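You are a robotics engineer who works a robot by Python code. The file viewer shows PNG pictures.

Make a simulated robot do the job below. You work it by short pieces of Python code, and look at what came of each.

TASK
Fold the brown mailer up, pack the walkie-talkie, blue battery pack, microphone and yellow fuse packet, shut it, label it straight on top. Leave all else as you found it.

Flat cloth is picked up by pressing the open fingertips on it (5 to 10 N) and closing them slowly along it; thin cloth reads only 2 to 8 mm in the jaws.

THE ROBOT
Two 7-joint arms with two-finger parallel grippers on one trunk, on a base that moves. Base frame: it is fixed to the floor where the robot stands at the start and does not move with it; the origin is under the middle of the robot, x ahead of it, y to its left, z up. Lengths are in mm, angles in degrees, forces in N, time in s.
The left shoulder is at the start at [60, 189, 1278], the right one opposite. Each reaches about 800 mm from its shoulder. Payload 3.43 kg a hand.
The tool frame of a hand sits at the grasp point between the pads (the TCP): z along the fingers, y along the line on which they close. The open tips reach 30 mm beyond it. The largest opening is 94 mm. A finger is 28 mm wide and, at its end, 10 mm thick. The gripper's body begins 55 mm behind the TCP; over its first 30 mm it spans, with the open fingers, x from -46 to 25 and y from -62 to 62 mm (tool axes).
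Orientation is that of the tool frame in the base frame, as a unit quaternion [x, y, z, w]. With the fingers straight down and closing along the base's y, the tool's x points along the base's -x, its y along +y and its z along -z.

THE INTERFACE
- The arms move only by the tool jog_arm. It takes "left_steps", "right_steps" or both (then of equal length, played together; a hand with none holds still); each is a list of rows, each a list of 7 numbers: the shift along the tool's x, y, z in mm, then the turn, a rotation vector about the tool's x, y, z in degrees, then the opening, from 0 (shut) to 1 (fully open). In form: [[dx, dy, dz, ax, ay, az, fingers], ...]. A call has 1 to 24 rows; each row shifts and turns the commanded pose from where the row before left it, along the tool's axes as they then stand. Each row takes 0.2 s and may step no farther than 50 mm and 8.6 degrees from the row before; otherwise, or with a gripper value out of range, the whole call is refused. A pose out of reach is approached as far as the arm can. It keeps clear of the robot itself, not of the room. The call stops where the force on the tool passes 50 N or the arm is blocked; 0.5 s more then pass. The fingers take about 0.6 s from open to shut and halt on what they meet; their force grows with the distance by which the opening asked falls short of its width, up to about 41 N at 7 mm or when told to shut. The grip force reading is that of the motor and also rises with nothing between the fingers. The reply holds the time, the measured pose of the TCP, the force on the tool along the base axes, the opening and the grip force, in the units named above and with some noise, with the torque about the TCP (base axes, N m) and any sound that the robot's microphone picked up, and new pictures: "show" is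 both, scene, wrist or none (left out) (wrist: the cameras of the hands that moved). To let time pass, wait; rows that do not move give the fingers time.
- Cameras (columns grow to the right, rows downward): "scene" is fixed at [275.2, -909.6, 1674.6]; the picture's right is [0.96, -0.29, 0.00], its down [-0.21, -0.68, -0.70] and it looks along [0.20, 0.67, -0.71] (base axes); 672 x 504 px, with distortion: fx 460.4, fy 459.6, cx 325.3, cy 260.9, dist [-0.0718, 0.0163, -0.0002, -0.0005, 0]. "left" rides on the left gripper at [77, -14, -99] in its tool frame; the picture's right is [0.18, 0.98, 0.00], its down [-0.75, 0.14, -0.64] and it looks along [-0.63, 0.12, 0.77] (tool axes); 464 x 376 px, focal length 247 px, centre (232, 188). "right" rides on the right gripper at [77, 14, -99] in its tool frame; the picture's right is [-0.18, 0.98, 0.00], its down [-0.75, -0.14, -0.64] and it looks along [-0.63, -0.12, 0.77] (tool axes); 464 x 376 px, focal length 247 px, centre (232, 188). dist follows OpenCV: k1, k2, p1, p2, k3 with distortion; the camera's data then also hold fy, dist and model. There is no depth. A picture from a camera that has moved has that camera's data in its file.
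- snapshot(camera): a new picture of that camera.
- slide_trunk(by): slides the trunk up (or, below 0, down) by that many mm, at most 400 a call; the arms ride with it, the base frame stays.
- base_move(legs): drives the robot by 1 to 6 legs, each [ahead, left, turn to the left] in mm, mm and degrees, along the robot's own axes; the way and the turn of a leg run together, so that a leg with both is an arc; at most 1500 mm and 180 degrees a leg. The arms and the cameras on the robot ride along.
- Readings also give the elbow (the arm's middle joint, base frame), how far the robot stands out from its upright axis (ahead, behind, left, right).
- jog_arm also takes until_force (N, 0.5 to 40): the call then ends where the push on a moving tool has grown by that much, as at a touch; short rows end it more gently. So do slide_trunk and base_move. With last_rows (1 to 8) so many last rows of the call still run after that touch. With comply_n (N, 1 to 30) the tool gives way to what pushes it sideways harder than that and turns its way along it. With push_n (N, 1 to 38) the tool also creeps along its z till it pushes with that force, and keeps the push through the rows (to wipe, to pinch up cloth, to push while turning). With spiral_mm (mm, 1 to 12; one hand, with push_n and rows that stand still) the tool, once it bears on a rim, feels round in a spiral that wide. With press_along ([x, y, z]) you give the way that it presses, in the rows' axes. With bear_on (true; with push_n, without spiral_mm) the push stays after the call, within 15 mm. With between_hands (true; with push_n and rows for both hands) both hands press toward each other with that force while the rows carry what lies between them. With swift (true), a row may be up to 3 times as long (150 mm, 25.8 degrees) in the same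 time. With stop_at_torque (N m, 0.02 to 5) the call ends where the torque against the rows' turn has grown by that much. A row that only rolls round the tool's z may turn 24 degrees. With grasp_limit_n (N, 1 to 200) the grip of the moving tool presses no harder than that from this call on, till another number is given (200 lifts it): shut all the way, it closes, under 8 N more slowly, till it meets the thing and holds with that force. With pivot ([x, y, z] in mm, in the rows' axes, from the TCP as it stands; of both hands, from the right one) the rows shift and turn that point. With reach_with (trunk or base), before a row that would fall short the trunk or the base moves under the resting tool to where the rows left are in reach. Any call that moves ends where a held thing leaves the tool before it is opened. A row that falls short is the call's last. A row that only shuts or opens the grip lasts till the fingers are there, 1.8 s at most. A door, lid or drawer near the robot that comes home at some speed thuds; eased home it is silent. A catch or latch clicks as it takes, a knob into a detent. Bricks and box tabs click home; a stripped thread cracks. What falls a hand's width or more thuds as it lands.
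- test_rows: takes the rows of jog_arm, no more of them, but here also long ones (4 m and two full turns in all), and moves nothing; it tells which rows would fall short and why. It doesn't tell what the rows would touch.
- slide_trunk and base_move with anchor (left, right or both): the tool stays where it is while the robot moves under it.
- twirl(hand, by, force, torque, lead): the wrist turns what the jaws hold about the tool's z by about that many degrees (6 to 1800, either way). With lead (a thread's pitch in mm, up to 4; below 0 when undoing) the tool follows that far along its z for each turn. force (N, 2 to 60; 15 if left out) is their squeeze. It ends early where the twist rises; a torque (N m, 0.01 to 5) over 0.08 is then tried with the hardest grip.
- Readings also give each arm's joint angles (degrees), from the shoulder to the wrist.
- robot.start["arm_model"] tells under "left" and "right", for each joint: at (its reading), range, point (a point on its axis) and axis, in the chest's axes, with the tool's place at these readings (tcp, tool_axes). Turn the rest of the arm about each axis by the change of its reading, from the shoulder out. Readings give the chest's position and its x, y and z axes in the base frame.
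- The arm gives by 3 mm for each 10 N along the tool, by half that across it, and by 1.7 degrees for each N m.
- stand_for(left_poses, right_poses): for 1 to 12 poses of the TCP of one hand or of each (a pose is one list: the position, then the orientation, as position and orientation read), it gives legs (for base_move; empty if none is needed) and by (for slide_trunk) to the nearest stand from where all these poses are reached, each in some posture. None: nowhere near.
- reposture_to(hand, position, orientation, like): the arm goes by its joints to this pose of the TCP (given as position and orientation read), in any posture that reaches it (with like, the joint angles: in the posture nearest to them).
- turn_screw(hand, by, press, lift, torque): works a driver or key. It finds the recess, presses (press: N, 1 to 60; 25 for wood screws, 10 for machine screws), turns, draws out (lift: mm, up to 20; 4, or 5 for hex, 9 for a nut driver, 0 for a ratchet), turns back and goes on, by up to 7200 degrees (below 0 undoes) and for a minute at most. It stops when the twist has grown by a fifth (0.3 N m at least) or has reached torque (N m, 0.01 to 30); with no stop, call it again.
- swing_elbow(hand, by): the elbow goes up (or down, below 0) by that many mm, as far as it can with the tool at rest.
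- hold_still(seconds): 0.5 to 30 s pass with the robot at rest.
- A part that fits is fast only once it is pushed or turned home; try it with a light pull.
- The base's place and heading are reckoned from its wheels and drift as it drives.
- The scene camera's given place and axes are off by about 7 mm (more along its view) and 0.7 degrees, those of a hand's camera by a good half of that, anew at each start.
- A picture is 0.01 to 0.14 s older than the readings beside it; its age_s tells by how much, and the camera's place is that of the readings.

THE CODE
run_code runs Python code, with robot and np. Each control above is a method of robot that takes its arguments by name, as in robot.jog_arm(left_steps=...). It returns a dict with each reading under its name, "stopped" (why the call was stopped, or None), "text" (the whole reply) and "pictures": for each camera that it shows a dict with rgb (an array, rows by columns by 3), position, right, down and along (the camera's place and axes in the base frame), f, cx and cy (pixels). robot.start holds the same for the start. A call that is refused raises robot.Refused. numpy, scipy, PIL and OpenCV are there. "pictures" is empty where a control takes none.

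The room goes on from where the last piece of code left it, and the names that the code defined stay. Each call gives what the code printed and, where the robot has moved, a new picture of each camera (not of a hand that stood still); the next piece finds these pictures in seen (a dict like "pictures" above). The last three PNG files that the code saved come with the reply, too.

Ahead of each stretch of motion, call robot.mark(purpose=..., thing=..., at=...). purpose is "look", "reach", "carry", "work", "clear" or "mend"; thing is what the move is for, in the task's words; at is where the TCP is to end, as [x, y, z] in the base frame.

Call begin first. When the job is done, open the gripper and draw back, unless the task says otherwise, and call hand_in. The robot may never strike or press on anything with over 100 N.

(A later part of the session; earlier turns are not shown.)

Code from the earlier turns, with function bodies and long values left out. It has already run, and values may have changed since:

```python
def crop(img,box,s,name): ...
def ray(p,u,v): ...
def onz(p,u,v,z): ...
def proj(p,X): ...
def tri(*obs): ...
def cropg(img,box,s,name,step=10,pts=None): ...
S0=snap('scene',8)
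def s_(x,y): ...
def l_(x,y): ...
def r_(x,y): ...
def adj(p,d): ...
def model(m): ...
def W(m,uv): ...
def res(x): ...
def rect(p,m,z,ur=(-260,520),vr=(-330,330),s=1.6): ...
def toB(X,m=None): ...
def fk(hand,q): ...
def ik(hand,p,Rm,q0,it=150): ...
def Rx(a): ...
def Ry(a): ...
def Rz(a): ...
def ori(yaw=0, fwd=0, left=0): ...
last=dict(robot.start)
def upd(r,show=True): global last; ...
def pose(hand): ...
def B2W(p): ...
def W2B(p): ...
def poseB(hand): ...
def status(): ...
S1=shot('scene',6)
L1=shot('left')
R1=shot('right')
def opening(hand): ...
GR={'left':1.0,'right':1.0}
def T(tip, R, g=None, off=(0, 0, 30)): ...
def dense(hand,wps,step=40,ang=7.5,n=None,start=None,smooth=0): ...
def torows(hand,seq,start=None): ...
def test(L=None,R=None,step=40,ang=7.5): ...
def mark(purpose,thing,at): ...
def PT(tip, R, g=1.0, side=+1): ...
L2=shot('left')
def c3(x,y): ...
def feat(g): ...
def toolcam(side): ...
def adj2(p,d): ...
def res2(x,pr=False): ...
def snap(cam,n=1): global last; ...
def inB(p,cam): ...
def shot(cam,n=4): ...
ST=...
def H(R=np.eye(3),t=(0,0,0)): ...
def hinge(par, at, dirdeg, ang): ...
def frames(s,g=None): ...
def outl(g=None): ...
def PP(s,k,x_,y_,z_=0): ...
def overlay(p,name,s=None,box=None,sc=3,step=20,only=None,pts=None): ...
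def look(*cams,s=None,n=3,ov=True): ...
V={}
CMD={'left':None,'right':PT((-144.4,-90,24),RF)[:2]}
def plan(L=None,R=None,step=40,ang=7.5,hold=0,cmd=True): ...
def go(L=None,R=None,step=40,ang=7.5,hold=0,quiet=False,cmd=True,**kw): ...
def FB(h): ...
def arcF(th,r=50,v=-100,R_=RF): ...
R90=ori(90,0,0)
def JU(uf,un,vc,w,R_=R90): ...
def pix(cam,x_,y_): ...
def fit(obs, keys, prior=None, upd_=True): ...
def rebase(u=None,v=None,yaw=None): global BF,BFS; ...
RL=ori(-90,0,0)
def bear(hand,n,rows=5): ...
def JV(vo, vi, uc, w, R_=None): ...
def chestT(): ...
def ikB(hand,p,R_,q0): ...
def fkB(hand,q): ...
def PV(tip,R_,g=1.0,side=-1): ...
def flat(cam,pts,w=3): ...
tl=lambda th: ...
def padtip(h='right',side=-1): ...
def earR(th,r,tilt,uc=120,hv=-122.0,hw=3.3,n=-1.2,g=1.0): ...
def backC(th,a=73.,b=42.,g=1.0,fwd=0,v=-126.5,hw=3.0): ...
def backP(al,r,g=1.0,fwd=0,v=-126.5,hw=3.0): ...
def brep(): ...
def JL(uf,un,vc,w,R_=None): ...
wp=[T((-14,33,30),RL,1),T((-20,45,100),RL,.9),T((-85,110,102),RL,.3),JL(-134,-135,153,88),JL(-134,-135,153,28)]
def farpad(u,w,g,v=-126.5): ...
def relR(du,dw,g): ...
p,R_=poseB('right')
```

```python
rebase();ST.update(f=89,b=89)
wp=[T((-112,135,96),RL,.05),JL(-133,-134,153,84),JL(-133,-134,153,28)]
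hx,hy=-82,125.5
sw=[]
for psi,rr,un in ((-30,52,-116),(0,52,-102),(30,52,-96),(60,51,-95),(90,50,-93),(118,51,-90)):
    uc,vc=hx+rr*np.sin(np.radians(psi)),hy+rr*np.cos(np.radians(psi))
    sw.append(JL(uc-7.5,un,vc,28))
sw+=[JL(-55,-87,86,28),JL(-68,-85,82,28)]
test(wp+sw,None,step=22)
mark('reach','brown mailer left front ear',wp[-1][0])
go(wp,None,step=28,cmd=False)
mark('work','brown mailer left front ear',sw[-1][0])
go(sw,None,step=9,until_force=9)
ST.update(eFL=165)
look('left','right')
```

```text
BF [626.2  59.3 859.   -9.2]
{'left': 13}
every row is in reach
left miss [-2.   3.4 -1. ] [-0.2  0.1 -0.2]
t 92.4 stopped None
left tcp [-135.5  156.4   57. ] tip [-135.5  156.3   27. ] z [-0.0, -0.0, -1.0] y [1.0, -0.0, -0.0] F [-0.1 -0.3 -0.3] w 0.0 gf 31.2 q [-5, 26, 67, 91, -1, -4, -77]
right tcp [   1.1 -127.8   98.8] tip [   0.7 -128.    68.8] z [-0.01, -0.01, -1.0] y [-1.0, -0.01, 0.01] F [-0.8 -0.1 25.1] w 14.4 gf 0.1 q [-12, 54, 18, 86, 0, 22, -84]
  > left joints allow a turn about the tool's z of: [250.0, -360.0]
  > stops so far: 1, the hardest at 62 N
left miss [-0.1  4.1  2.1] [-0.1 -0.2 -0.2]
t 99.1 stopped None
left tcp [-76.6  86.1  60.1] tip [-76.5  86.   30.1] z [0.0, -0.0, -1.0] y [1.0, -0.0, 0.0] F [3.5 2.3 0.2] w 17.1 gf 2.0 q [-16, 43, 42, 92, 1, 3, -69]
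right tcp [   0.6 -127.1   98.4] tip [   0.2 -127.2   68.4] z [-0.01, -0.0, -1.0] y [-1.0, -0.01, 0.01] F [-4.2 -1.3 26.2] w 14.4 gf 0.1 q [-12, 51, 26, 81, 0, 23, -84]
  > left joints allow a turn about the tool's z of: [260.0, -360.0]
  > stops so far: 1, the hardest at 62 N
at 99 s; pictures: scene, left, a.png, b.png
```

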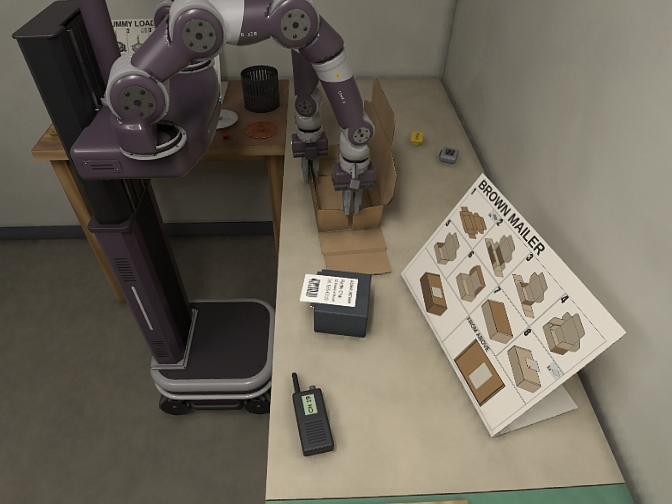

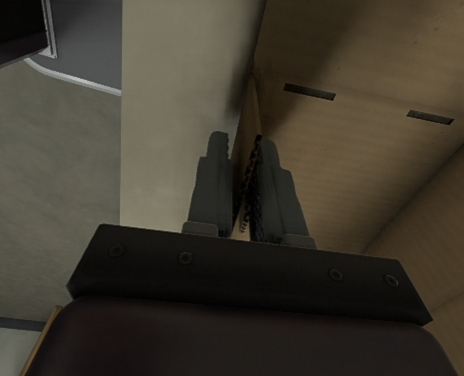

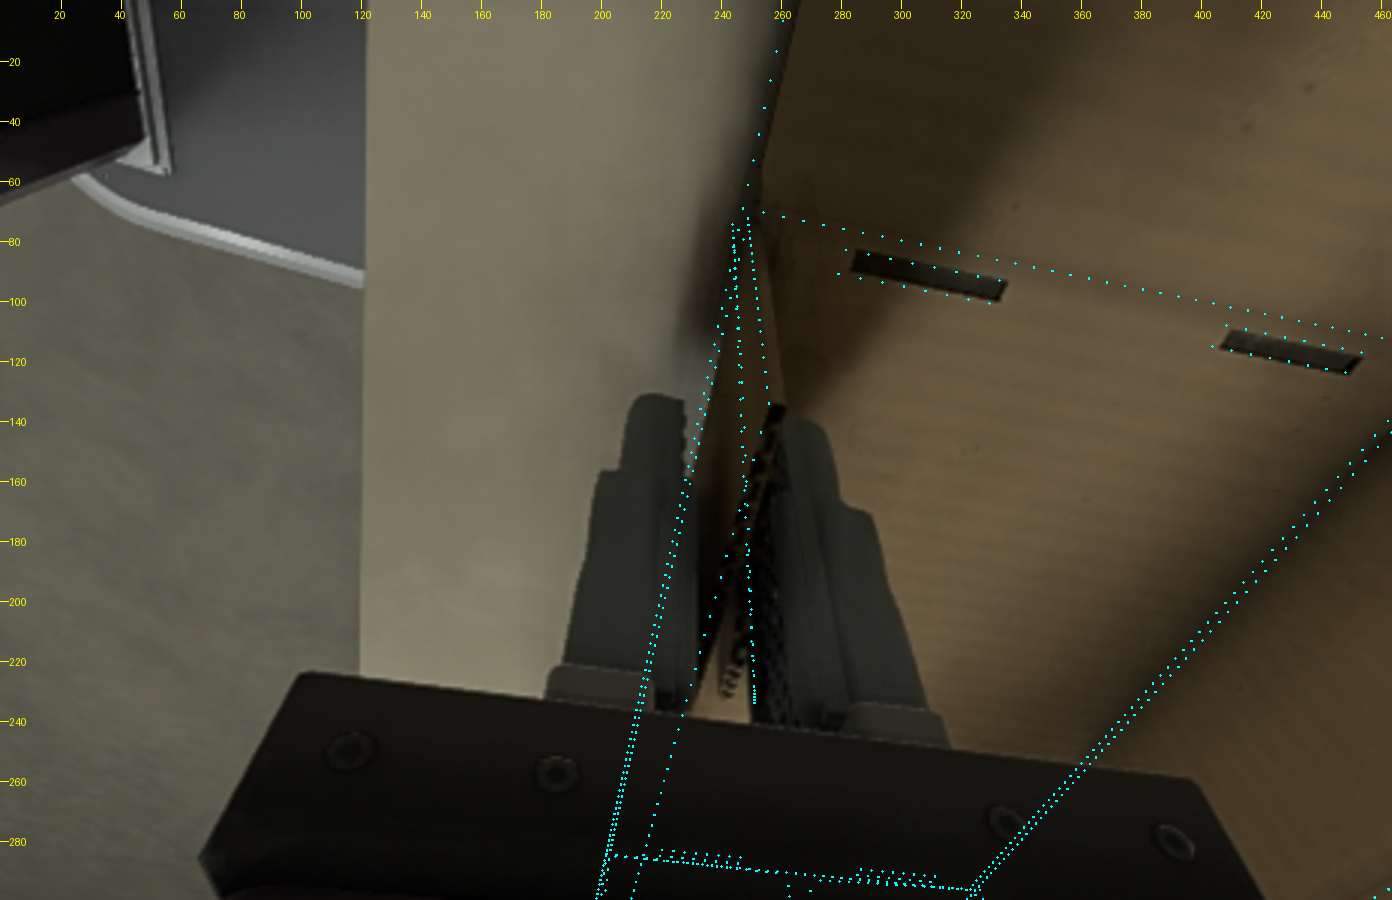

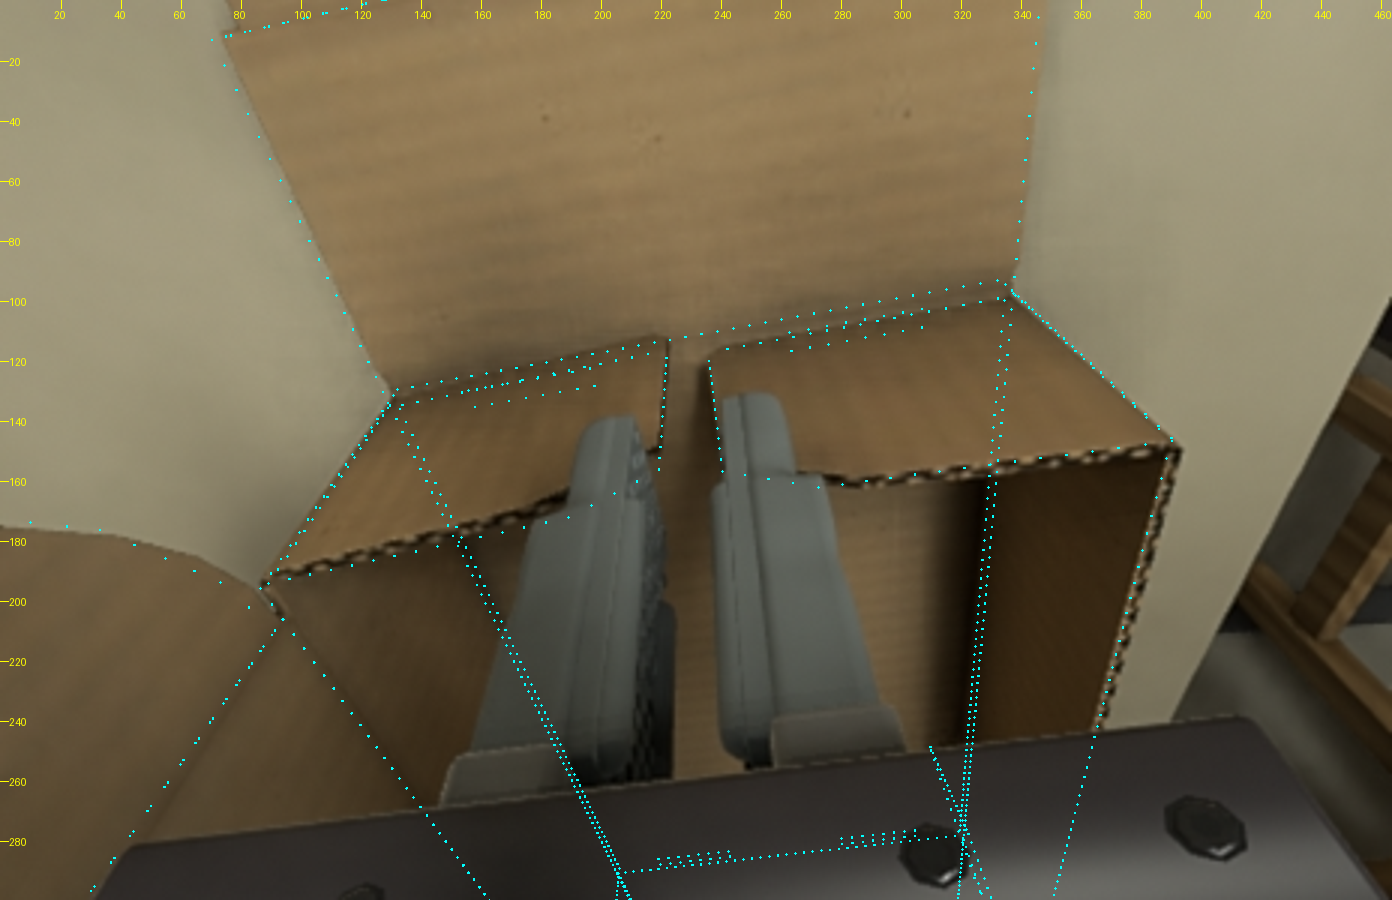

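```python
from matplotlib.path import Path as MPath
```

```text
Traceback (most recent call last):
  File "code50", line 2, in <module>
    from matplotlib.path import Path as MPath
ModuleNotFoundError: No module named 'matplotlib'
at 99 s; pictures: none, as the robot has not moved
```

```python
def boxpts(x0,x1,y0,y1,z0,z1,st=7):
    xs=np.linspace(x0,x1,max(2,int(abs(x1-x0)/st)+1));ys=np.linspace(y0,y1,max(2,int(abs(y1-y0)/st)+1));zs=np.linspace(z0,z1,max(2,int(abs(z1-z0)/st)+1))
    X,Y,Z=np.meshgrid(xs,ys,zs,indexing='ij');m=np.ones(X.shape,bool);m[1:-1,1:-1,1:-1]=False
    return np.stack([X[m],Y[m],Z[m]],1)
def cylpts(r,z0,z1,st=10):
    a=np.linspace(0,2*np.pi,24,endpoint=False);return np.array([(r*np.cos(t),r*np.sin(t),z) for z in np.arange(z0,z1+1,st) for t in a])
def handpts(hand,g):
    h=47*g;sg=14 if hand=='right' else -14;P={}
    for s,n in ((1,'f+'),(-1,'f-')):
        P[n]=np.vstack([boxpts(-14,14,s*h,s*(h+7),26,30,4),boxpts(-14,14,s*h,s*(h+10),8,26,4),boxpts(-14,14,s*h,s*(h+14),-20,8,4),boxpts(-14,14,s*h,s*(h+17),-55,-20,4)])
    P['body']=np.vstack([boxpts(-25,25,-62,62,-85,-55),boxpts(-27,27,-57,57,-108,-85),boxpts(-46,-25,-16,16,-105,-53)])
    P['wrist']=np.vstack([cylpts(38,-175,-105),cylpts(48,-250,-175)])
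    P['cam']=np.vstack([boxpts(64,100,sg-15,sg+15,-125,-92),boxpts(35,70,sg/2-6,sg/2+6,-145,-115)])
    return P
def polydist(o,Q):
    o=np.array(o,float);A=o;B=np.roll(o,-1,0);d=np.full(len(Q),1e9);ins=np.zeros(len(Q),bool)
    for a,b in zip(A,B):
        t=np.clip((Q-a)@(b-a)/((b-a)@(b-a)),0,1);d=np.minimum(d,np.linalg.norm(Q-a-t[:,None]*(b-a),axis=1))
        c=(a[1]>Q[:,1])!=(b[1]>Q[:,1])
        with np.errstate(all='ignore'): ins^=c&(Q[:,0]<(b[0]-a[0])*(Q[:,1]-a[1])/(b[1]-a[1])+a[0])
    return np.where(ins,0,d)
from scipy.spatial import cKDTree
def clear(hand,w,s=None,skip=(),other=True,n=4):
    s=s or ST;Fm=frames(s);O=outl();res=[]
    oh='left' if hand=='right' else 'right'
    if other is True: po,Ro=poseB(oh);go_=GR[oh]
    elif other: po,Ro,go_=other[:3]
    if other: tree=cKDTree(np.vstack(list(handpts(oh,go_).values()))@Ro.T+po)
    for part,Pp in handpts(hand,w[2]).items():
        X=Pp@w[1].T+w[0]
        for k,o in O.items():
            if k in skip or (k,part[0]) in skip: continue
            Mi=np.linalg.inv(Fm[k]);Q=X@Mi[:3,:3].T+Mi[:3,3]
            res.append((round(float(np.min(np.hypot(polydist(o,Q[:,:2]),np.maximum(np.abs(Q[:,2])-1.5,0)))),1),part,k))
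        res.append((round(float(X[:,2].min()),1),part,'bench'))
        if other: res.append((round(float(tree.query(X)[0].min()),1),part,'other hand'))
    return sorted(res)[:n]
def pushpose(hand,s,k,x_,y_,R_,g,face=-1,part=None):
    # pose whose fingers just touch panel k on its outer (face=-1) or inner side, tip middle over the panel point (x_,y_)
    M=frames(s)[k];n=face*M[:3,2];c=(M@np.array([x_,y_,0,1.]))[:3]
    P=handpts(hand,g);P=P[part] if part else np.vstack([P['f+'],P['f-']])
    off=np.array([0,0,30.]) if not part else np.array([0,(1 if part=='f+' else -1)*(47*g+4),30.])
    X=(P-off)@R_.T+c;Mi=np.linalg.inv(M);Q=X@Mi[:3,:3].T+Mi[:3,3];m=polydist(outl()[k],Q[:,:2])<.5
    d=1.5-np.min(face*Q[m,2])
    return (c+d*n-R_@off,R_,g)
ST.update(eFL=92,u=1.5)
q=last['left_joint angles'];bsw=[]
for phi in (0,15,30,45,60,75,90,105,120,135,150,162,170):
    psi=float(np.interp(phi,[0,20,135,180],[-90,-90,0,0]));lam=float(np.interp(phi,[0,45,135,180],[40,40,29,27]))
    s=dict(ST,eBL=phi);w=pushpose('left',s,'eBL',float(np.interp(phi,[0,60,180],[52,56,56])),-36,Rz(psi)@ori(0,lam,0),0);bsw.append(w)
    q,ep,er=ikB('left',w[0],w[1],q)
    print(phi,w[0]+30*w[1][:,2],np.round(q).astype(int),round(ep),round(er),clear('left',w,s,skip=[('eBL','f')],n=3))
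```

```text
0 [100.2 177.5  37.2] [  21   91  -12   72   50   54 -144] 1 0 [(13.7, 'body', 'dL'), (27.0, 'f-', 'sL'), (28.2, 'f+', 'bench')]
15 [ 84.5 180.5  37.5] [  22   89  -11   76   51   52 -147] 0 0 [(16.1, 'body', 'dL'), (25.5, 'f+', 'sL'), (25.5, 'f-', 'sL')]
30 [ 69.3 179.3  37.8] [  23   84   -8   86   63   46 -154] 0 0 [(17.8, 'body', 'dL'), (25.8, 'f+', 'sL'), (25.8, 'f-', 'sL')]
45 [ 55.3 174.4  38. ] [  23   79   -4   97   83   40 -167] 0 0 [(26.0, 'f+', 'sL'), (26.0, 'f-', 'sL'), (28.1, 'body', 'dL')]
60 [ 42.9 166.   38.2] [  21   56   37   82  100   37 -171] 0 0 [(26.6, 'f+', 'sL'), (26.6, 'f-', 'sL'), (29.6, 'f+', 'bench')]
75 [ 33.9 154.2  38.4] [  16   41   61   72  117   33 -171] 0 0 [(27.1, 'f+', 'sL'), (27.1, 'f-', 'sL'), (30.1, 'f+', 'bench')]
90 [ 28.1 140.5  38.5] [   9   31   76   66  135   29 -171] 0 0 [(18.0, 'f-', 'eFL'), (19.0, 'body', 'eFL'), (23.2, 'body', 'f')]
105 [ 26.1 125.8  38.5] [   1   23   89   57  155   22 -171] 0 0 [(0.0, 'f-', 'eFL'), (13.5, 'f+', 'eFL'), (21.7, 'body', 'eFL')]
120 [ 27.9 110.9  38.5] [  -1   20   94   51  163   17 -171] 20 5 [(2.9, 'f+', 'eFL'), (4.5, 'f-', 'eFL'), (24.4, 'body', 'eFL')]
135 [33.4 97.  38.4] [   1   20   94   50  163   16 -171] 57 14 [(12.8, 'f+', 'eFL'), (25.5, 'f-', 'eFL'), (26.6, 'body', 'eFL')]
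150 [42.7 84.8 38.2] [   0   22   94   46  163   12 -171] 60 15 [(25.9, 'f+', 'eFL'), (26.8, 'cam', 'f'), (27.7, 'body', 'eFL')]
162 [52.2 77.  38.1] [  -1   23   94   42  163    9 -171] 61 16 [(18.1, 'f+', 'b'), (18.1, 'f-', 'b'), (23.0, 'cam', 'f')]
170 [59.8 72.9 37.9] [  -2   25   94   38  163    7 -171] 62 17 [(10.5, 'f+', 'b'), (10.5, 'f-', 'b'), (21.7, 'cam', 'f')]
at 99 s; pictures: none, as the robot has not moved
```

```python
q=last['left_joint angles'];bsw=[];bst=[]
for phi in (-12,0,15,30,45,60,75,90,105,120,135,150,162,170):
    lean=float(np.interp(phi,[0,25,55,100],[43,43,28,0]));fw=float(np.interp(phi,[0,30,100,150],[5,6,8,21]))
    s=dict(ST,eBL=phi);w=pushpose('left',s,'eBL',float(np.interp(phi,[0,60,180],[50,54,55])),-36,ori(0,fw,-lean),0);bsw.append(w);bst.append(s)
    q,ep,er=ikB('left',w[0],w[1],q)
    print(phi,w[0]+30*w[1][:,2],np.round(q).astype(int),round(ep),round(er),clear('left',w,s,skip=[('eBL','f')],n=3))
rel=[JL(-56,-88,86,28),JL(-42,-93,103,30),JL(-40,-96,135,34),JL(-42,-92,170,42)]
tr=[T((-20,215,50),ori(-55,3,-14),.25),T((50,232,50),ori(-20,5,-32),0),T((105,228,48),ori(0,5,-43),0),T((116,200,42),ori(0,5,-43),0),bsw[0]]
st0=(rel[-1][0],rel[-1][1])
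for w in dense('left',tr,30,8,start=st0): print(w[0]+30*w[1][:,2],clear('left',w,dict(ST,eBL=0),n=2))
test(rel+tr,None,step=30,ang=8.3)
```

```text
-12 [119.3 169.1  36.9] [ 21  91  -9  68  57  54 -57] 0 0 [(0.7, 'body', 'dL'), (31.2, 'f+', 'bench'), (35.7, 'f+', 'sL')]
0 [103.1 175.5  37.2] [ 23  88  -7  73  58  53 -62] 0 0 [(1.5, 'body', 'dL'), (29.1, 'f+', 'sL'), (31.5, 'f+', 'bench')]
15 [ 87.3 179.1  37.4] [ 24  86  -6  77  61  51 -67] 0 0 [(4.8, 'body', 'dL'), (28.7, 'f+', 'sL'), (31.7, 'f+', 'bench')]
30 [ 72.9 179.   37.7] [ 23  82  -4  83  64  46 -71] 0 0 [(0.8, 'body', 'dL'), (29.0, 'f+', 'sL'), (32.0, 'f+', 'bench')]
45 [ 58.5 174.8  37.9] [ 20  76  -1  92  69  36 -76] 0 0 [(14.4, 'body', 'dL'), (29.8, 'f+', 'sL'), (32.8, 'f+', 'bench')]
60 [ 45.2 166.1  38.2] [ 15  71   1  98  76  26 -81] 0 0 [(12.5, 'body', 'dL'), (30.7, 'f+', 'sL'), (33.7, 'f+', 'bench')]
75 [ 35.5 153.   38.3] [  8  66   4 102  87  16 -86] 0 0 [(16.5, 'body', 'dL'), (31.1, 'f-', 'eFL'), (31.8, 'f+', 'sL')]
90 [ 29.9 138.8  38.4] [  0  63   8 102  97   5 -90] 0 0 [(17.4, 'f-', 'eFL'), (22.8, 'body', 'dL'), (24.1, 'f+', 'eFL')]
105 [ 27.1 128.4  38.5] [ -6  53  25  92 106  -2 -94] 0 0 [(13.3, 'f-', 'eFL'), (13.9, 'f+', 'eFL'), (28.4, 'body', 'dL')]
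120 [ 28.1 113.6  38.5] [ -8  41  50  75 103  -3 -88] 0 0 [(12.3, 'f+', 'eFL'), (14.6, 'f-', 'eFL'), (32.3, 'f+', 'base')]
135 [33.4 99.  38.4] [-11  34  66  63 101  -5 -84] 0 0 [(17.4, 'f+', 'eFL'), (27.0, 'f-', 'eFL'), (31.3, 'f+', 'base')]
150 [42.5 86.3 38.2] [-13  30  76  52  99  -7 -80] 0 0 [(27.1, 'f+', 'b'), (27.1, 'f-', 'b'), (29.6, 'f+', 'eFL')]
162 [52.  78.3 38.1] [-14  34  71  54 100  -7 -81] 0 0 [(17.7, 'f+', 'b'), (17.7, 'f-', 'b'), (22.6, 'body', 'lid')]
170 [59.3 74.1 37.9] [-14  37  67  55 102  -7 -82] 0 0 [(10.3, 'f+', 'b'), (10.3, 'f-', 'b'), (15.3, 'body', 'lid')]
[-57.6 179.3  43.5] [(36.4, 'f-', 'eFL'), (37.5, 'f-', 'f')]
[-48.  188.6  45.1] [(40.3, 'f+', 'pL'), (40.3, 'f+', 'sL')]
[-38.2 197.9  46.8] [(40.9, 'f+', 'iL'), (41.0, 'f+', 'pL')]
[-28.2 207.3  48.5] [(41.5, 'f+', 'iL'), (43.3, 'f+', 'pL')]
[-17.5 215.6  49.9] [(41.7, 'f+', 'iL'), (44.7, 'f+', 'bench')]
[ -4.2 218.8  49.7] [(40.2, 'f+', 'iL'), (43.2, 'f+', 'bench')]
[  9.3 222.1  49.7] [(39.3, 'f+', 'iL'), (42.3, 'f+', 'bench')]
[ 23.  225.4  49.7] [(39.0, 'f+', 'iL'), (42.0, 'f+', 'bench')]
[ 37.  228.8  49.8] [(39.4, 'f+', 'iL'), (39.5, 'f-', 'eBL')]
[ 51.5 231.9  49.9] [(29.0, 'f-', 'eBL'), (31.8, 'f+', 'eBL')]
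[ 69.7 230.5  49.2] [(20.5, 'f-', 'eBL'), (26.1, 'f+', 'eBL')]
[ 88.1 229.1  48.5] [(21.3, 'f-', 'eBL'), (26.7, 'f+', 'eBL')]
[106.  225.4  47.5] [(18.1, 'f-', 'eBL'), (23.0, 'f+', 'eBL')]
[116.2 198.2  41.7] [(14.7, 'f-', 'eBL'), (15.7, 'f+', 'eBL')]
[119.3 169.1  36.9] [(0.7, 'body', 'dL'), (15.6, 'f+', 'eBL')]
{'left': 18}
every row is in reach
at 99 s; pictures: scene
```

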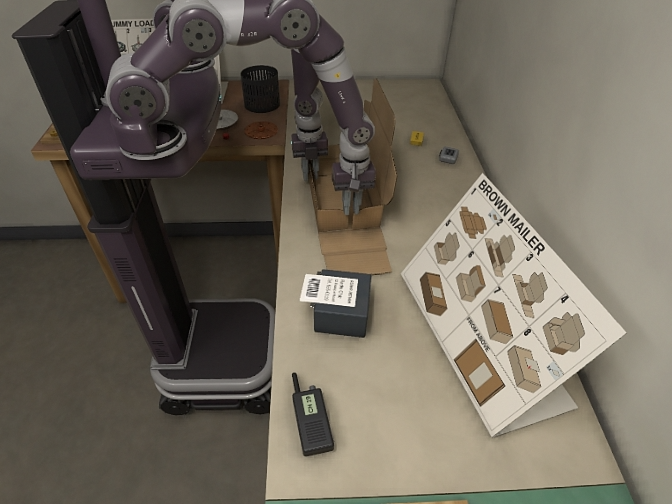

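```python
q=last['left_joint angles'];bsw=[];bst=[]
for phi in (-10,0,15,30,45,60,75,90,105,120,135,150,162,170):
    lean=float(np.interp(phi,[0,30,60,100,150],[50,48,27,2,7]));fw=float(np.interp(phi,[0,30,60,100,150],[12,12,8,6,20]))
    s=dict(ST,eBL=phi);w=pushpose('left',s,'eBL',float(np.interp(phi,[0,60,180],[57,56,55])),-float(np.interp(phi,[30,90],[26,34])),ori(0,fw,-lean),0);bsw.append(w);bst.append(s)
    q,ep,er=ikB('left',w[0],w[1],q)
    print(phi,w[0]+30*w[1][:,2],np.round(q).astype(int),round(ep),round(er),clear('left',w,s,skip=[('eBL','f')],n=3))
tr=[T((-20,212,48),ori(-55,4,-16),.25),T((50,230,42),ori(-20,9,-37),0),T((100,228,36),ori(0,12,-50),0),T((114,208,30),ori(0,12,-50),0),bsw[0]]
for w in dense('left',tr,30,8,start=st0): print(w[0]+30*w[1][:,2],clear('left',w,dict(ST,eBL=0),n=2))
test(rel+tr,None,step=30,ang=8.3)
test(rel+tr+bsw[2::2],None,step=45,ang=14)
```

```text
-10 [121.6 176.7  26.8] [ 24  95 -12  74  70  54 -71] 4 2 [(18.2, 'body', 'dL'), (19.6, 'f+', 'bench'), (25.0, 'f-', 'bench')]
0 [107.6 182.5  27.1] [ 26  94 -12  77  71  54 -74] 3 1 [(19.6, 'f+', 'sL'), (19.8, 'f+', 'bench'), (24.1, 'body', 'dL')]
15 [ 87.2 185.1  27.4] [ 27  92 -11  81  71  54 -78] 0 0 [(17.2, 'f+', 'sL'), (20.2, 'f+', 'bench'), (22.2, 'f+', 'pL')]
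30 [ 70.6 183.   27.7] [ 27  90 -10  86  74  52 -83] 0 0 [(17.6, 'f+', 'sL'), (20.6, 'f+', 'bench'), (22.8, 'f-', 'sL')]
45 [ 56.1 177.1  30. ] [ 23  82  -9  96  77  40 -86] 0 0 [(20.8, 'f+', 'sL'), (22.3, 'body', 'dL'), (23.8, 'f+', 'bench')]
60 [ 43.4 167.1  32.2] [ 17  76  -8 103  82  28 -88] 0 0 [(20.1, 'body', 'dL'), (24.3, 'f+', 'sL'), (27.3, 'f+', 'bench')]
75 [ 33.7 153.3  34.4] [  9  72  -6 107  90  18 -91] 0 0 [(18.0, 'body', 'dL'), (27.6, 'f+', 'sL'), (29.7, 'f-', 'sL')]
90 [ 28.4 137.9  36.5] [  1  71  -7 109  92   8 -85] 0 0 [(16.4, 'f-', 'eFL'), (22.2, 'body', 'dL'), (22.9, 'f+', 'eFL')]
105 [ 26.  127.3  36.5] [ -4  66   2 105 103   1 -92] 0 0 [(13.0, 'f-', 'eFL'), (13.6, 'f+', 'eFL'), (26.1, 'body', 'dL')]
120 [ 27.8 112.1  36.5] [ -6  45  43  81 109   1 -96] 0 0 [(12.3, 'f+', 'eFL'), (14.4, 'f-', 'eFL'), (30.2, 'f+', 'base')]
135 [33.2 98.1 36.4] [ -8  35  63  65 112   1 -97] 0 0 [(16.0, 'f+', 'eFL'), (25.2, 'f-', 'eFL'), (28.9, 'f+', 'base')]
150 [42.6 85.7 36.2] [ -9  30  78  52 114   1 -97] 0 0 [(25.5, 'f+', 'eFL'), (26.9, 'f+', 'b'), (26.9, 'f-', 'b')]
162 [51.9 78.  36.1] [-10  33  73  53 114   1 -96] 0 0 [(17.6, 'f+', 'b'), (17.6, 'f-', 'b'), (20.6, 'body', 'lid')]
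170 [59.3 73.9 35.9] [-10  36  69  55 114   1 -96] 0 0 [(10.2, 'f+', 'b'), (10.2, 'f-', 'b'), (13.2, 'body', 'lid')]
[-58.2 178.2  43. ] [(35.4, 'f-', 'eFL'), (36.5, 'f-', 'f')]
[-49.1 186.4  44.1] [(39.1, 'f+', 'sL'), (39.2, 'f+', 'pL')]
[-39.8 194.6  45.3] [(39.2, 'f+', 'iL'), (39.2, 'f+', 'pL')]
[-30.4 202.9  46.5] [(39.3, 'f+', 'iL'), (40.2, 'f+', 'pL')]
[-20.7 211.4  47.9] [(39.4, 'f+', 'iL'), (42.4, 'f+', 'bench')]
[ -8.8 214.8  46.7] [(36.7, 'f+', 'iL'), (39.7, 'f+', 'bench')]
[  3.4 217.8  45.5] [(34.4, 'f+', 'iL'), (37.4, 'f+', 'bench')]
[ 15.9 221.   44.4] [(32.6, 'f+', 'iL'), (35.6, 'f+', 'bench')]
[ 28.6 224.3  43.4] [(31.5, 'f+', 'iL'), (34.5, 'f+', 'bench')]
[ 41.5 227.7  42.5] [(30.9, 'f+', 'iL'), (33.9, 'f+', 'bench')]
[ 55.1 229.7  41.3] [(25.8, 'f-', 'eBL'), (29.0, 'f+', 'eBL')]
[ 69.8 229.   39.5] [(20.7, 'f-', 'eBL'), (25.9, 'f+', 'eBL')]
[ 84.7 228.4  37.7] [(20.9, 'f-', 'eBL'), (25.8, 'f+', 'eBL')]
[ 99.8 228.   36. ] [(18.8, 'f-', 'eBL'), (23.3, 'f+', 'eBL')]
[114.8 204.7  29.7] [(13.0, 'f-', 'eBL'), (15.1, 'f+', 'eBL')]
[121.6 176.7  26.8] [(12.1, 'f-', 'eBL'), (13.7, 'f+', 'eBL')]
{'left': 18}
every row is in reach
{'left': 17}
every row is in reach
at 99 s; pictures: scene
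```

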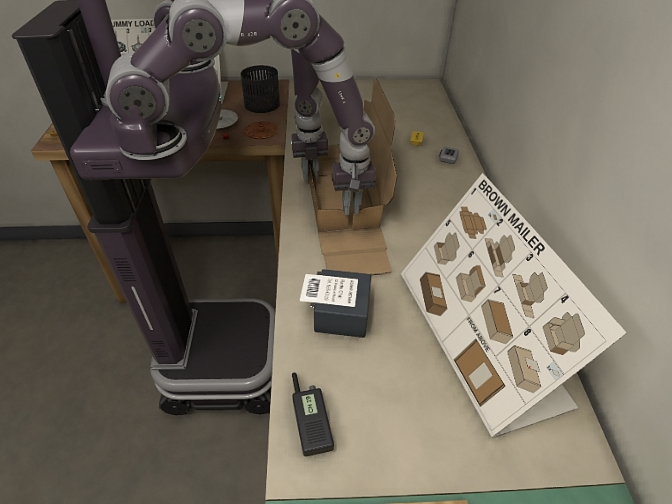

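```python
L1b=inB(L1,'left');S0b=inB(S0,'scene');R1b=inB(R1,'right');L2b=inB(L2,'left');L0b=None
cropg(L1['rgb'],(175,105,320,245),8,'a.png');cropg(S1['rgb'],(340,122,465,170),11,'b.png')
for a,b in (((743,447),(620,157)),((874,352),(503,106)),((927,420),(556,68)),((793,504),(676,116))):
    print(tri((L1b,*c3(*a)),(S0b,*s_(*b)[1:])))
for w in dense('left',tr+bsw[1:4],30,8,start=st0)[8:]:
    X=np.vstack([v for k,v in handpts('left',w[2]).items() if k[0]!='f'])@w[1].T+w[0];print(X[X[:,2].argmin()])
```

```text
(array([133.7, 259. ,   9.4]), [2.208314532163659, 2.208314532163666])
(array([ 78.5, 315.6,  10.3]), [0.5900787822427226, 0.5900787822427093])
(array([113.9, 350.8,  10.3]), [0.7173234691202929, 0.717323469120228])
(array([169.5, 290.7,  11.3]), [0.25711527902297426, 0.2571152790229886])
[ 28.6 324.5  83.2]
[ 32.  330.3  74.8]
[ 36.2 333.7  66.2]
[ 43.2 332.9  56.7]
[ 50.  331.1  47.9]
[ 56.8 328.1  39.8]
[ 71.3 308.3  32.8]
[ 78.4 280.9  29.9]
[ 56.8 283.2  30.6]
[ 28.5 282.4  33.8]
at 99 s; pictures: a.png, b.png
```

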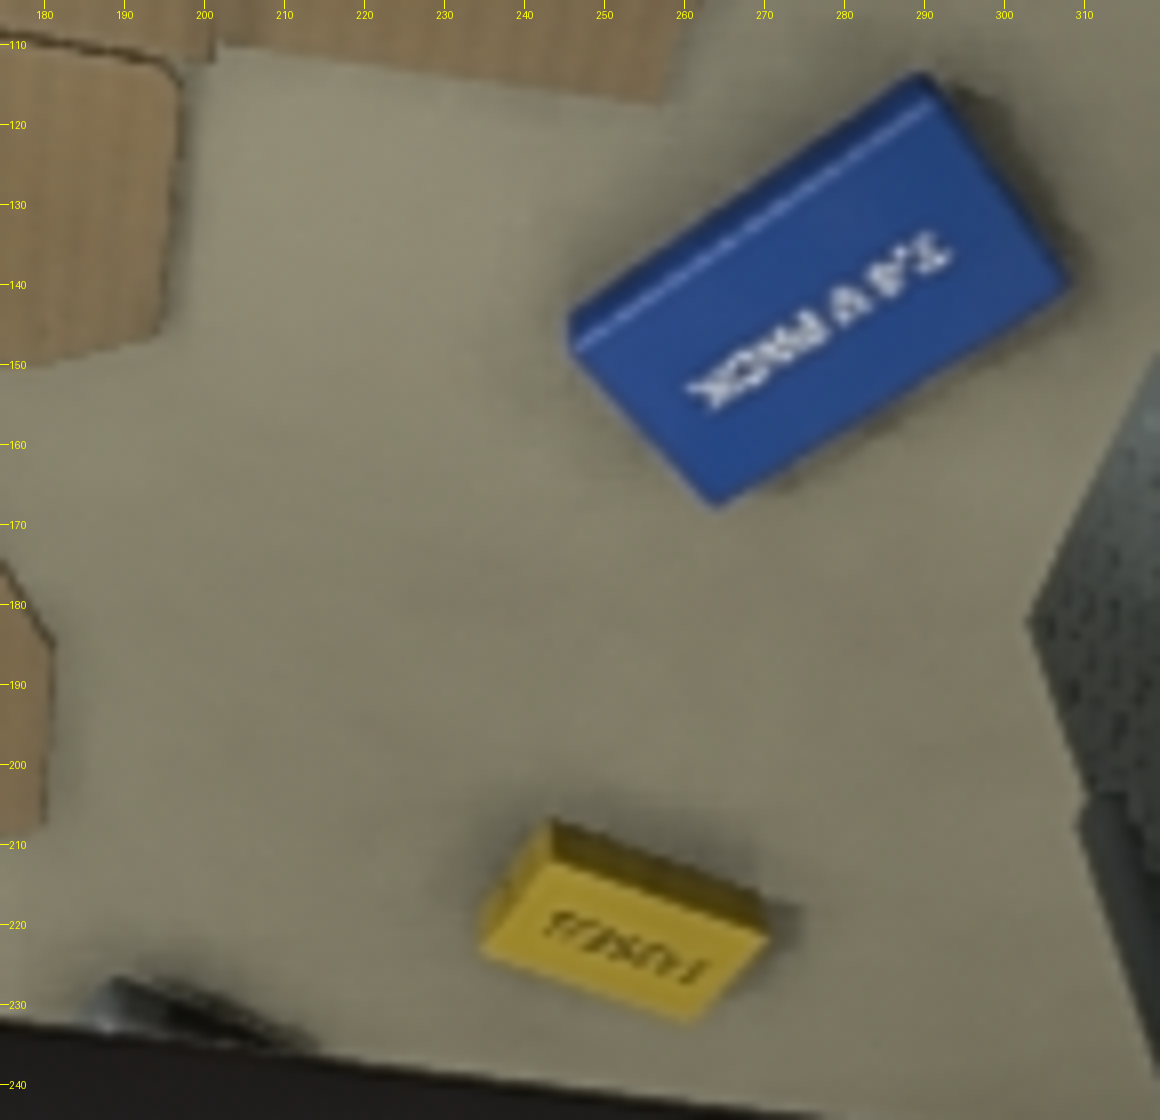

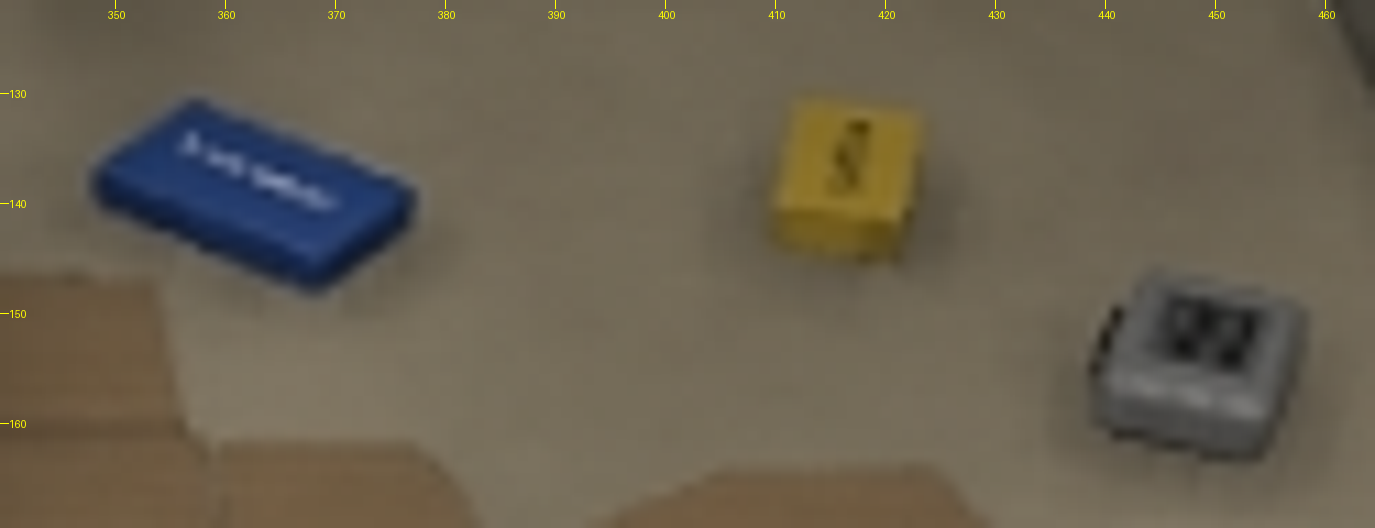

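```python
mark('reach','brown mailer left back ear',bsw[0][0])
go([CMD['left']+(GR['left'],)]+rel,None,step=18,quiet=True)
pe=shot('left'); V['left']=pe; overlay(pe,'c.png',dict(ST,eFL=90),(0,0,464,300))
go(tr,None,step=30,ang=8.3,cmd=False)
look('left','scene')
```

```text
left miss [ 2.   2.5 -0.1] [ 0.2 -0.  -0.1]
t 104.5 stopped None
left tcp [117.4 201.7  45.6] tip [123.6 179.3  26.7] z [0.21, -0.75, -0.63] y [0.0, 0.65, -0.76] F [ 0.1 -0.3 -0.4] w 0.0 gf 32.1 q [25, 98, -16, 72, -112, -56, 111]
right tcp [   0.7 -126.5   98.3] tip [   0.3 -126.7   68.3] z [-0.02, -0.01, -1.0] y [-1.0, -0.01, 0.02] F [-3.3 -2.3 26.6] w 14.0 gf 0.1 q [-13, 51, 26, 81, 0, 23, -84]
  > left joints allow a turn about the tool's z of: [280.0, -60.0]
  > stops so far: 1, the hardest at 62 N
at 105 s; pictures: scene, left, c.png, a.png, b.png
```

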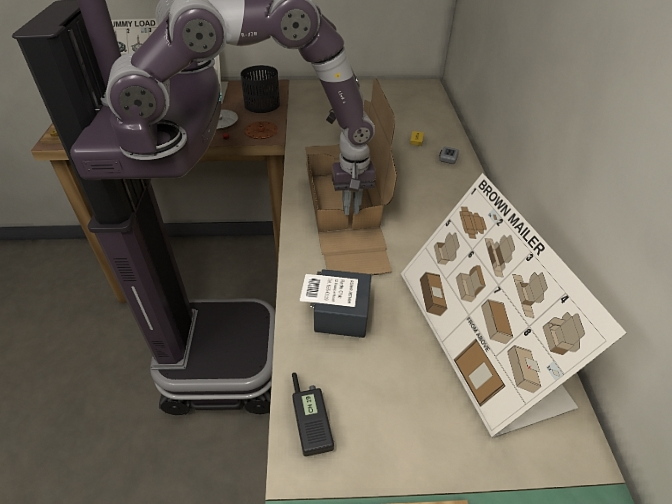

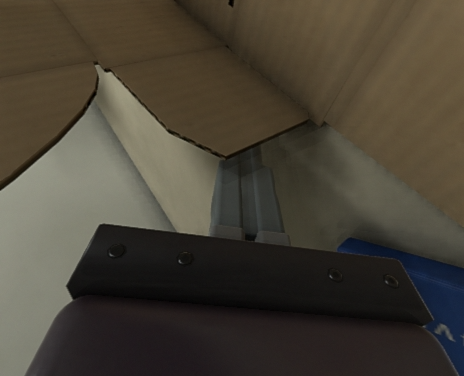

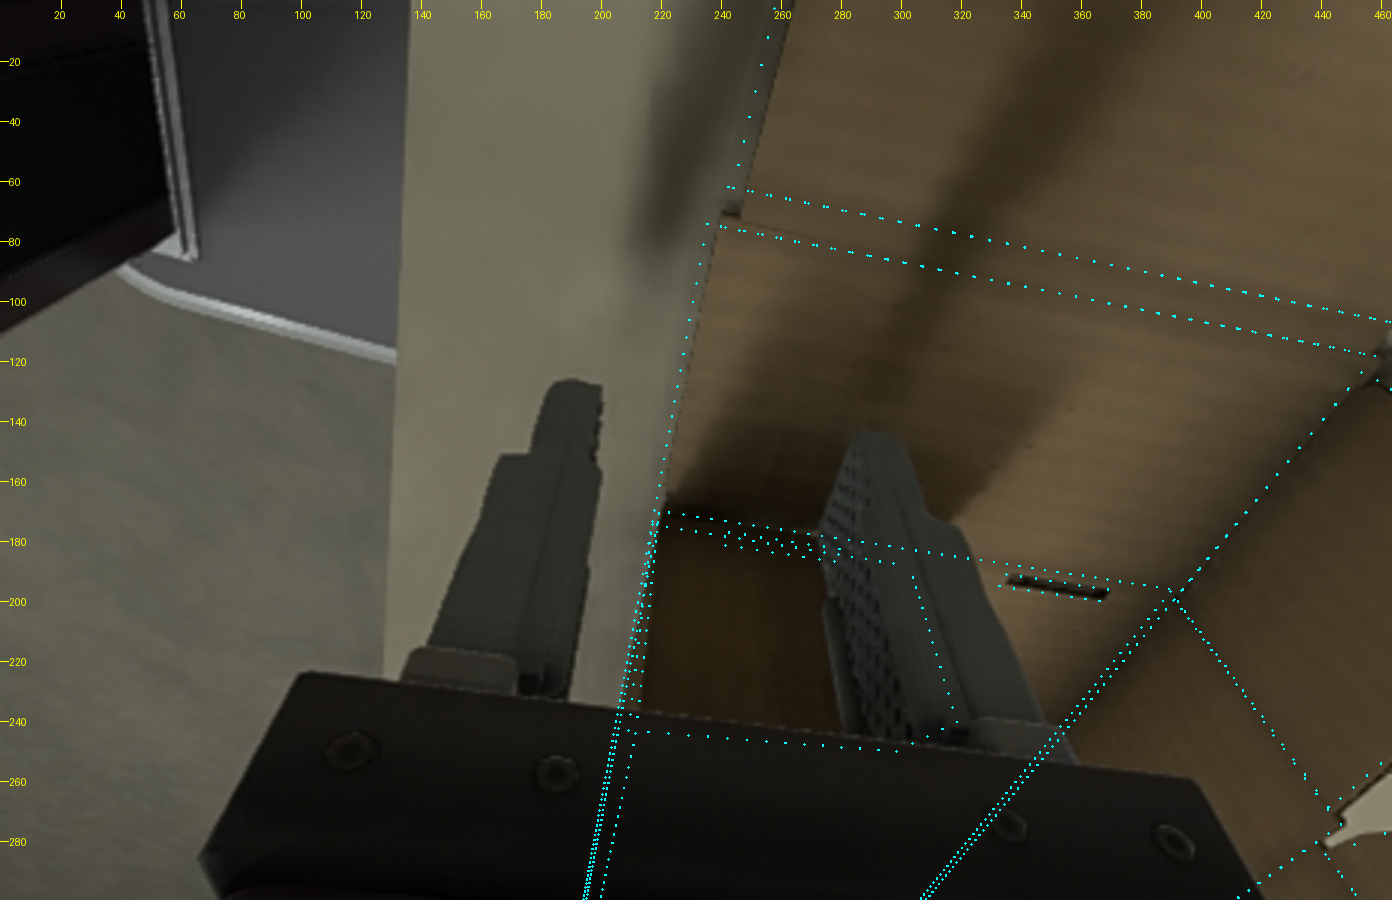

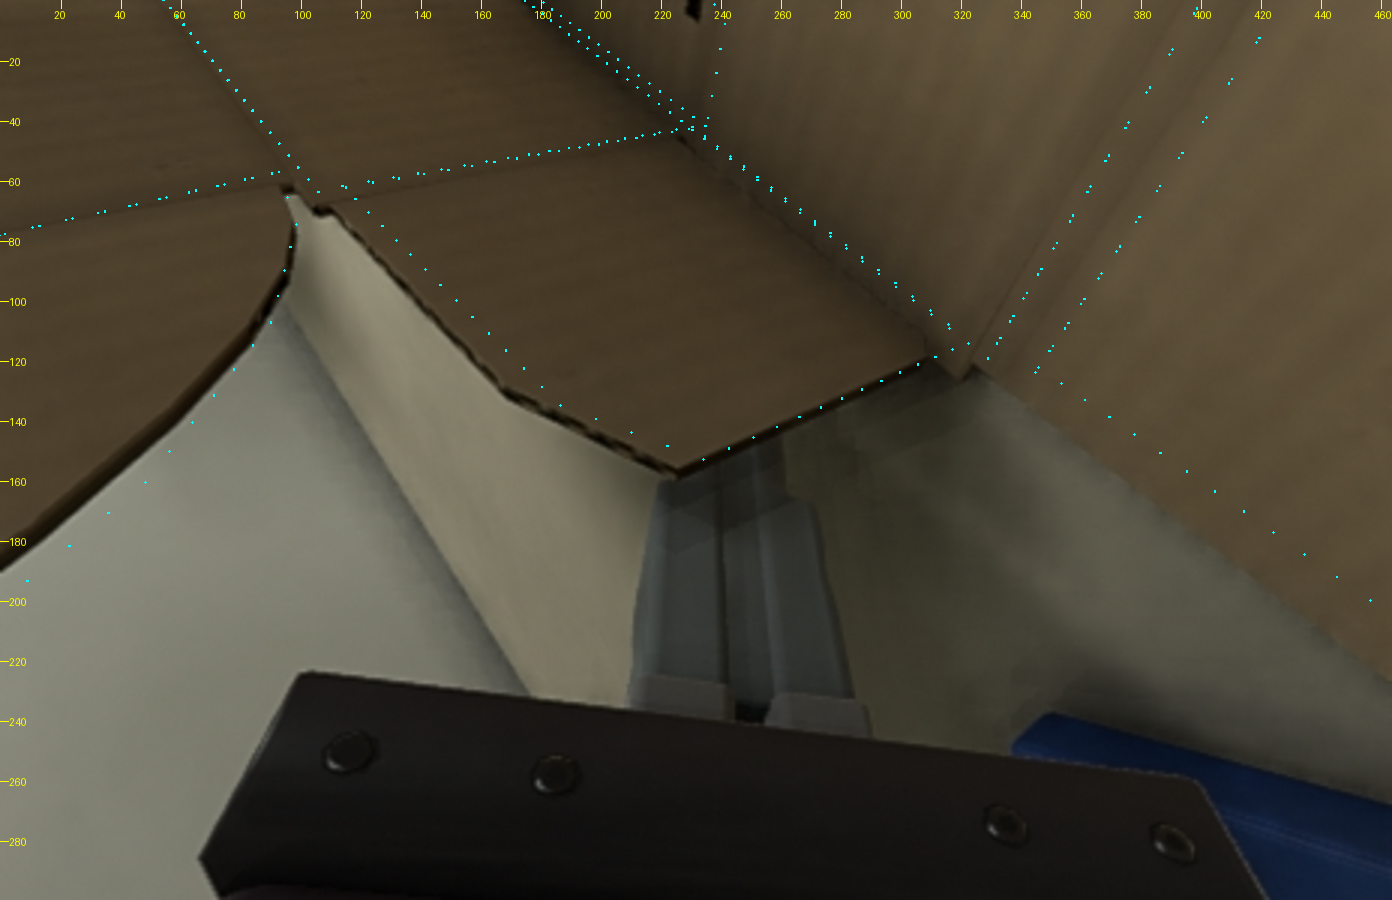

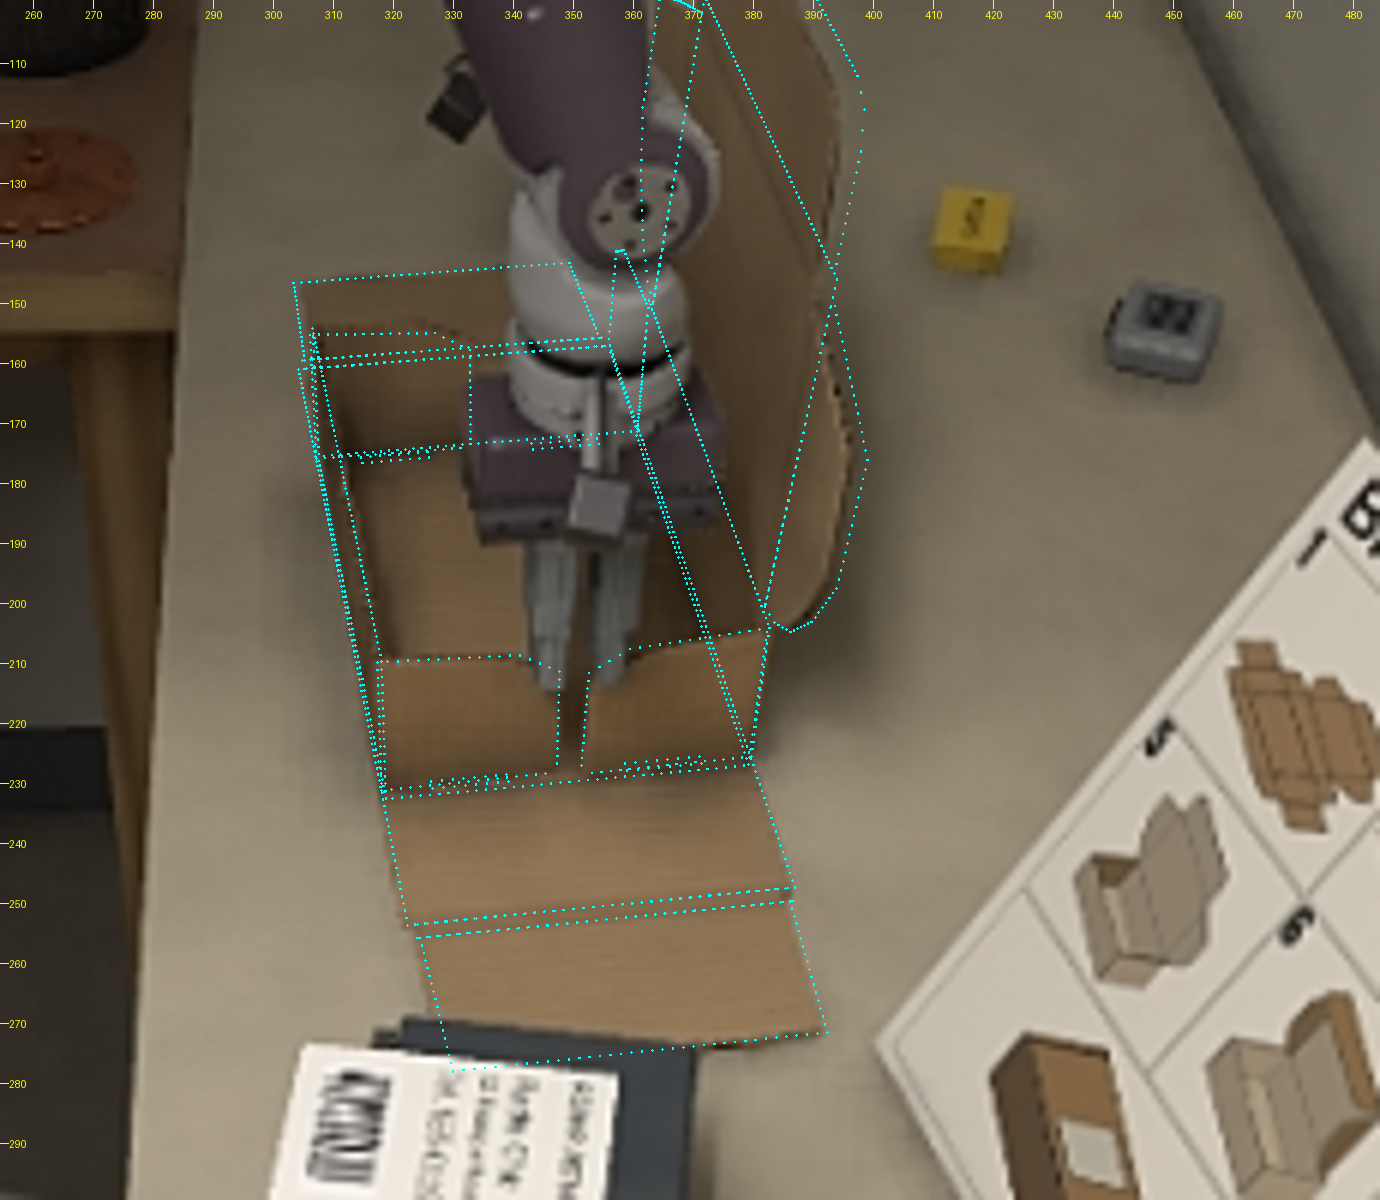

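```python
test(bsw[1:],None,step=14)
mark('work','brown mailer left back ear',bsw[-1][0])
go(bsw[1:],None,step=10,until_force=8)
ST.update(eBL=168,lid=-2)
look('left','scene')
```

```text
{'left': 16}
every row is in reach
left miss [2.9 0.6 1. ] [ 0.1 -0.3  0. ]
t 113.2 stopped None
left tcp [52.  78.  64.9] tip [62.4 74.6 37. ] z [0.35, -0.11, -0.93] y [-0.0, 0.99, -0.12] F [-1.5  0.5  0.2] w 0.0 gf 32.4 q [-10, 35, 69, 55, -63, -1, 80]
right tcp [   0.7 -127.1   98.3] tip [   0.3 -127.3   68.3] z [-0.01, -0.01, -1.0] y [-1.0, -0.01, 0.01] F [-3.2  0.1 25.6] w 14.1 gf 0.1 q [-12, 51, 26, 81, 0, 23, -84]
  > left joints allow a turn about the tool's z of: [350.0, -150.0]
  > stops so far: 1, the hardest at 62 N
at 113 s; pictures: scene, left, a.png, b.png
```

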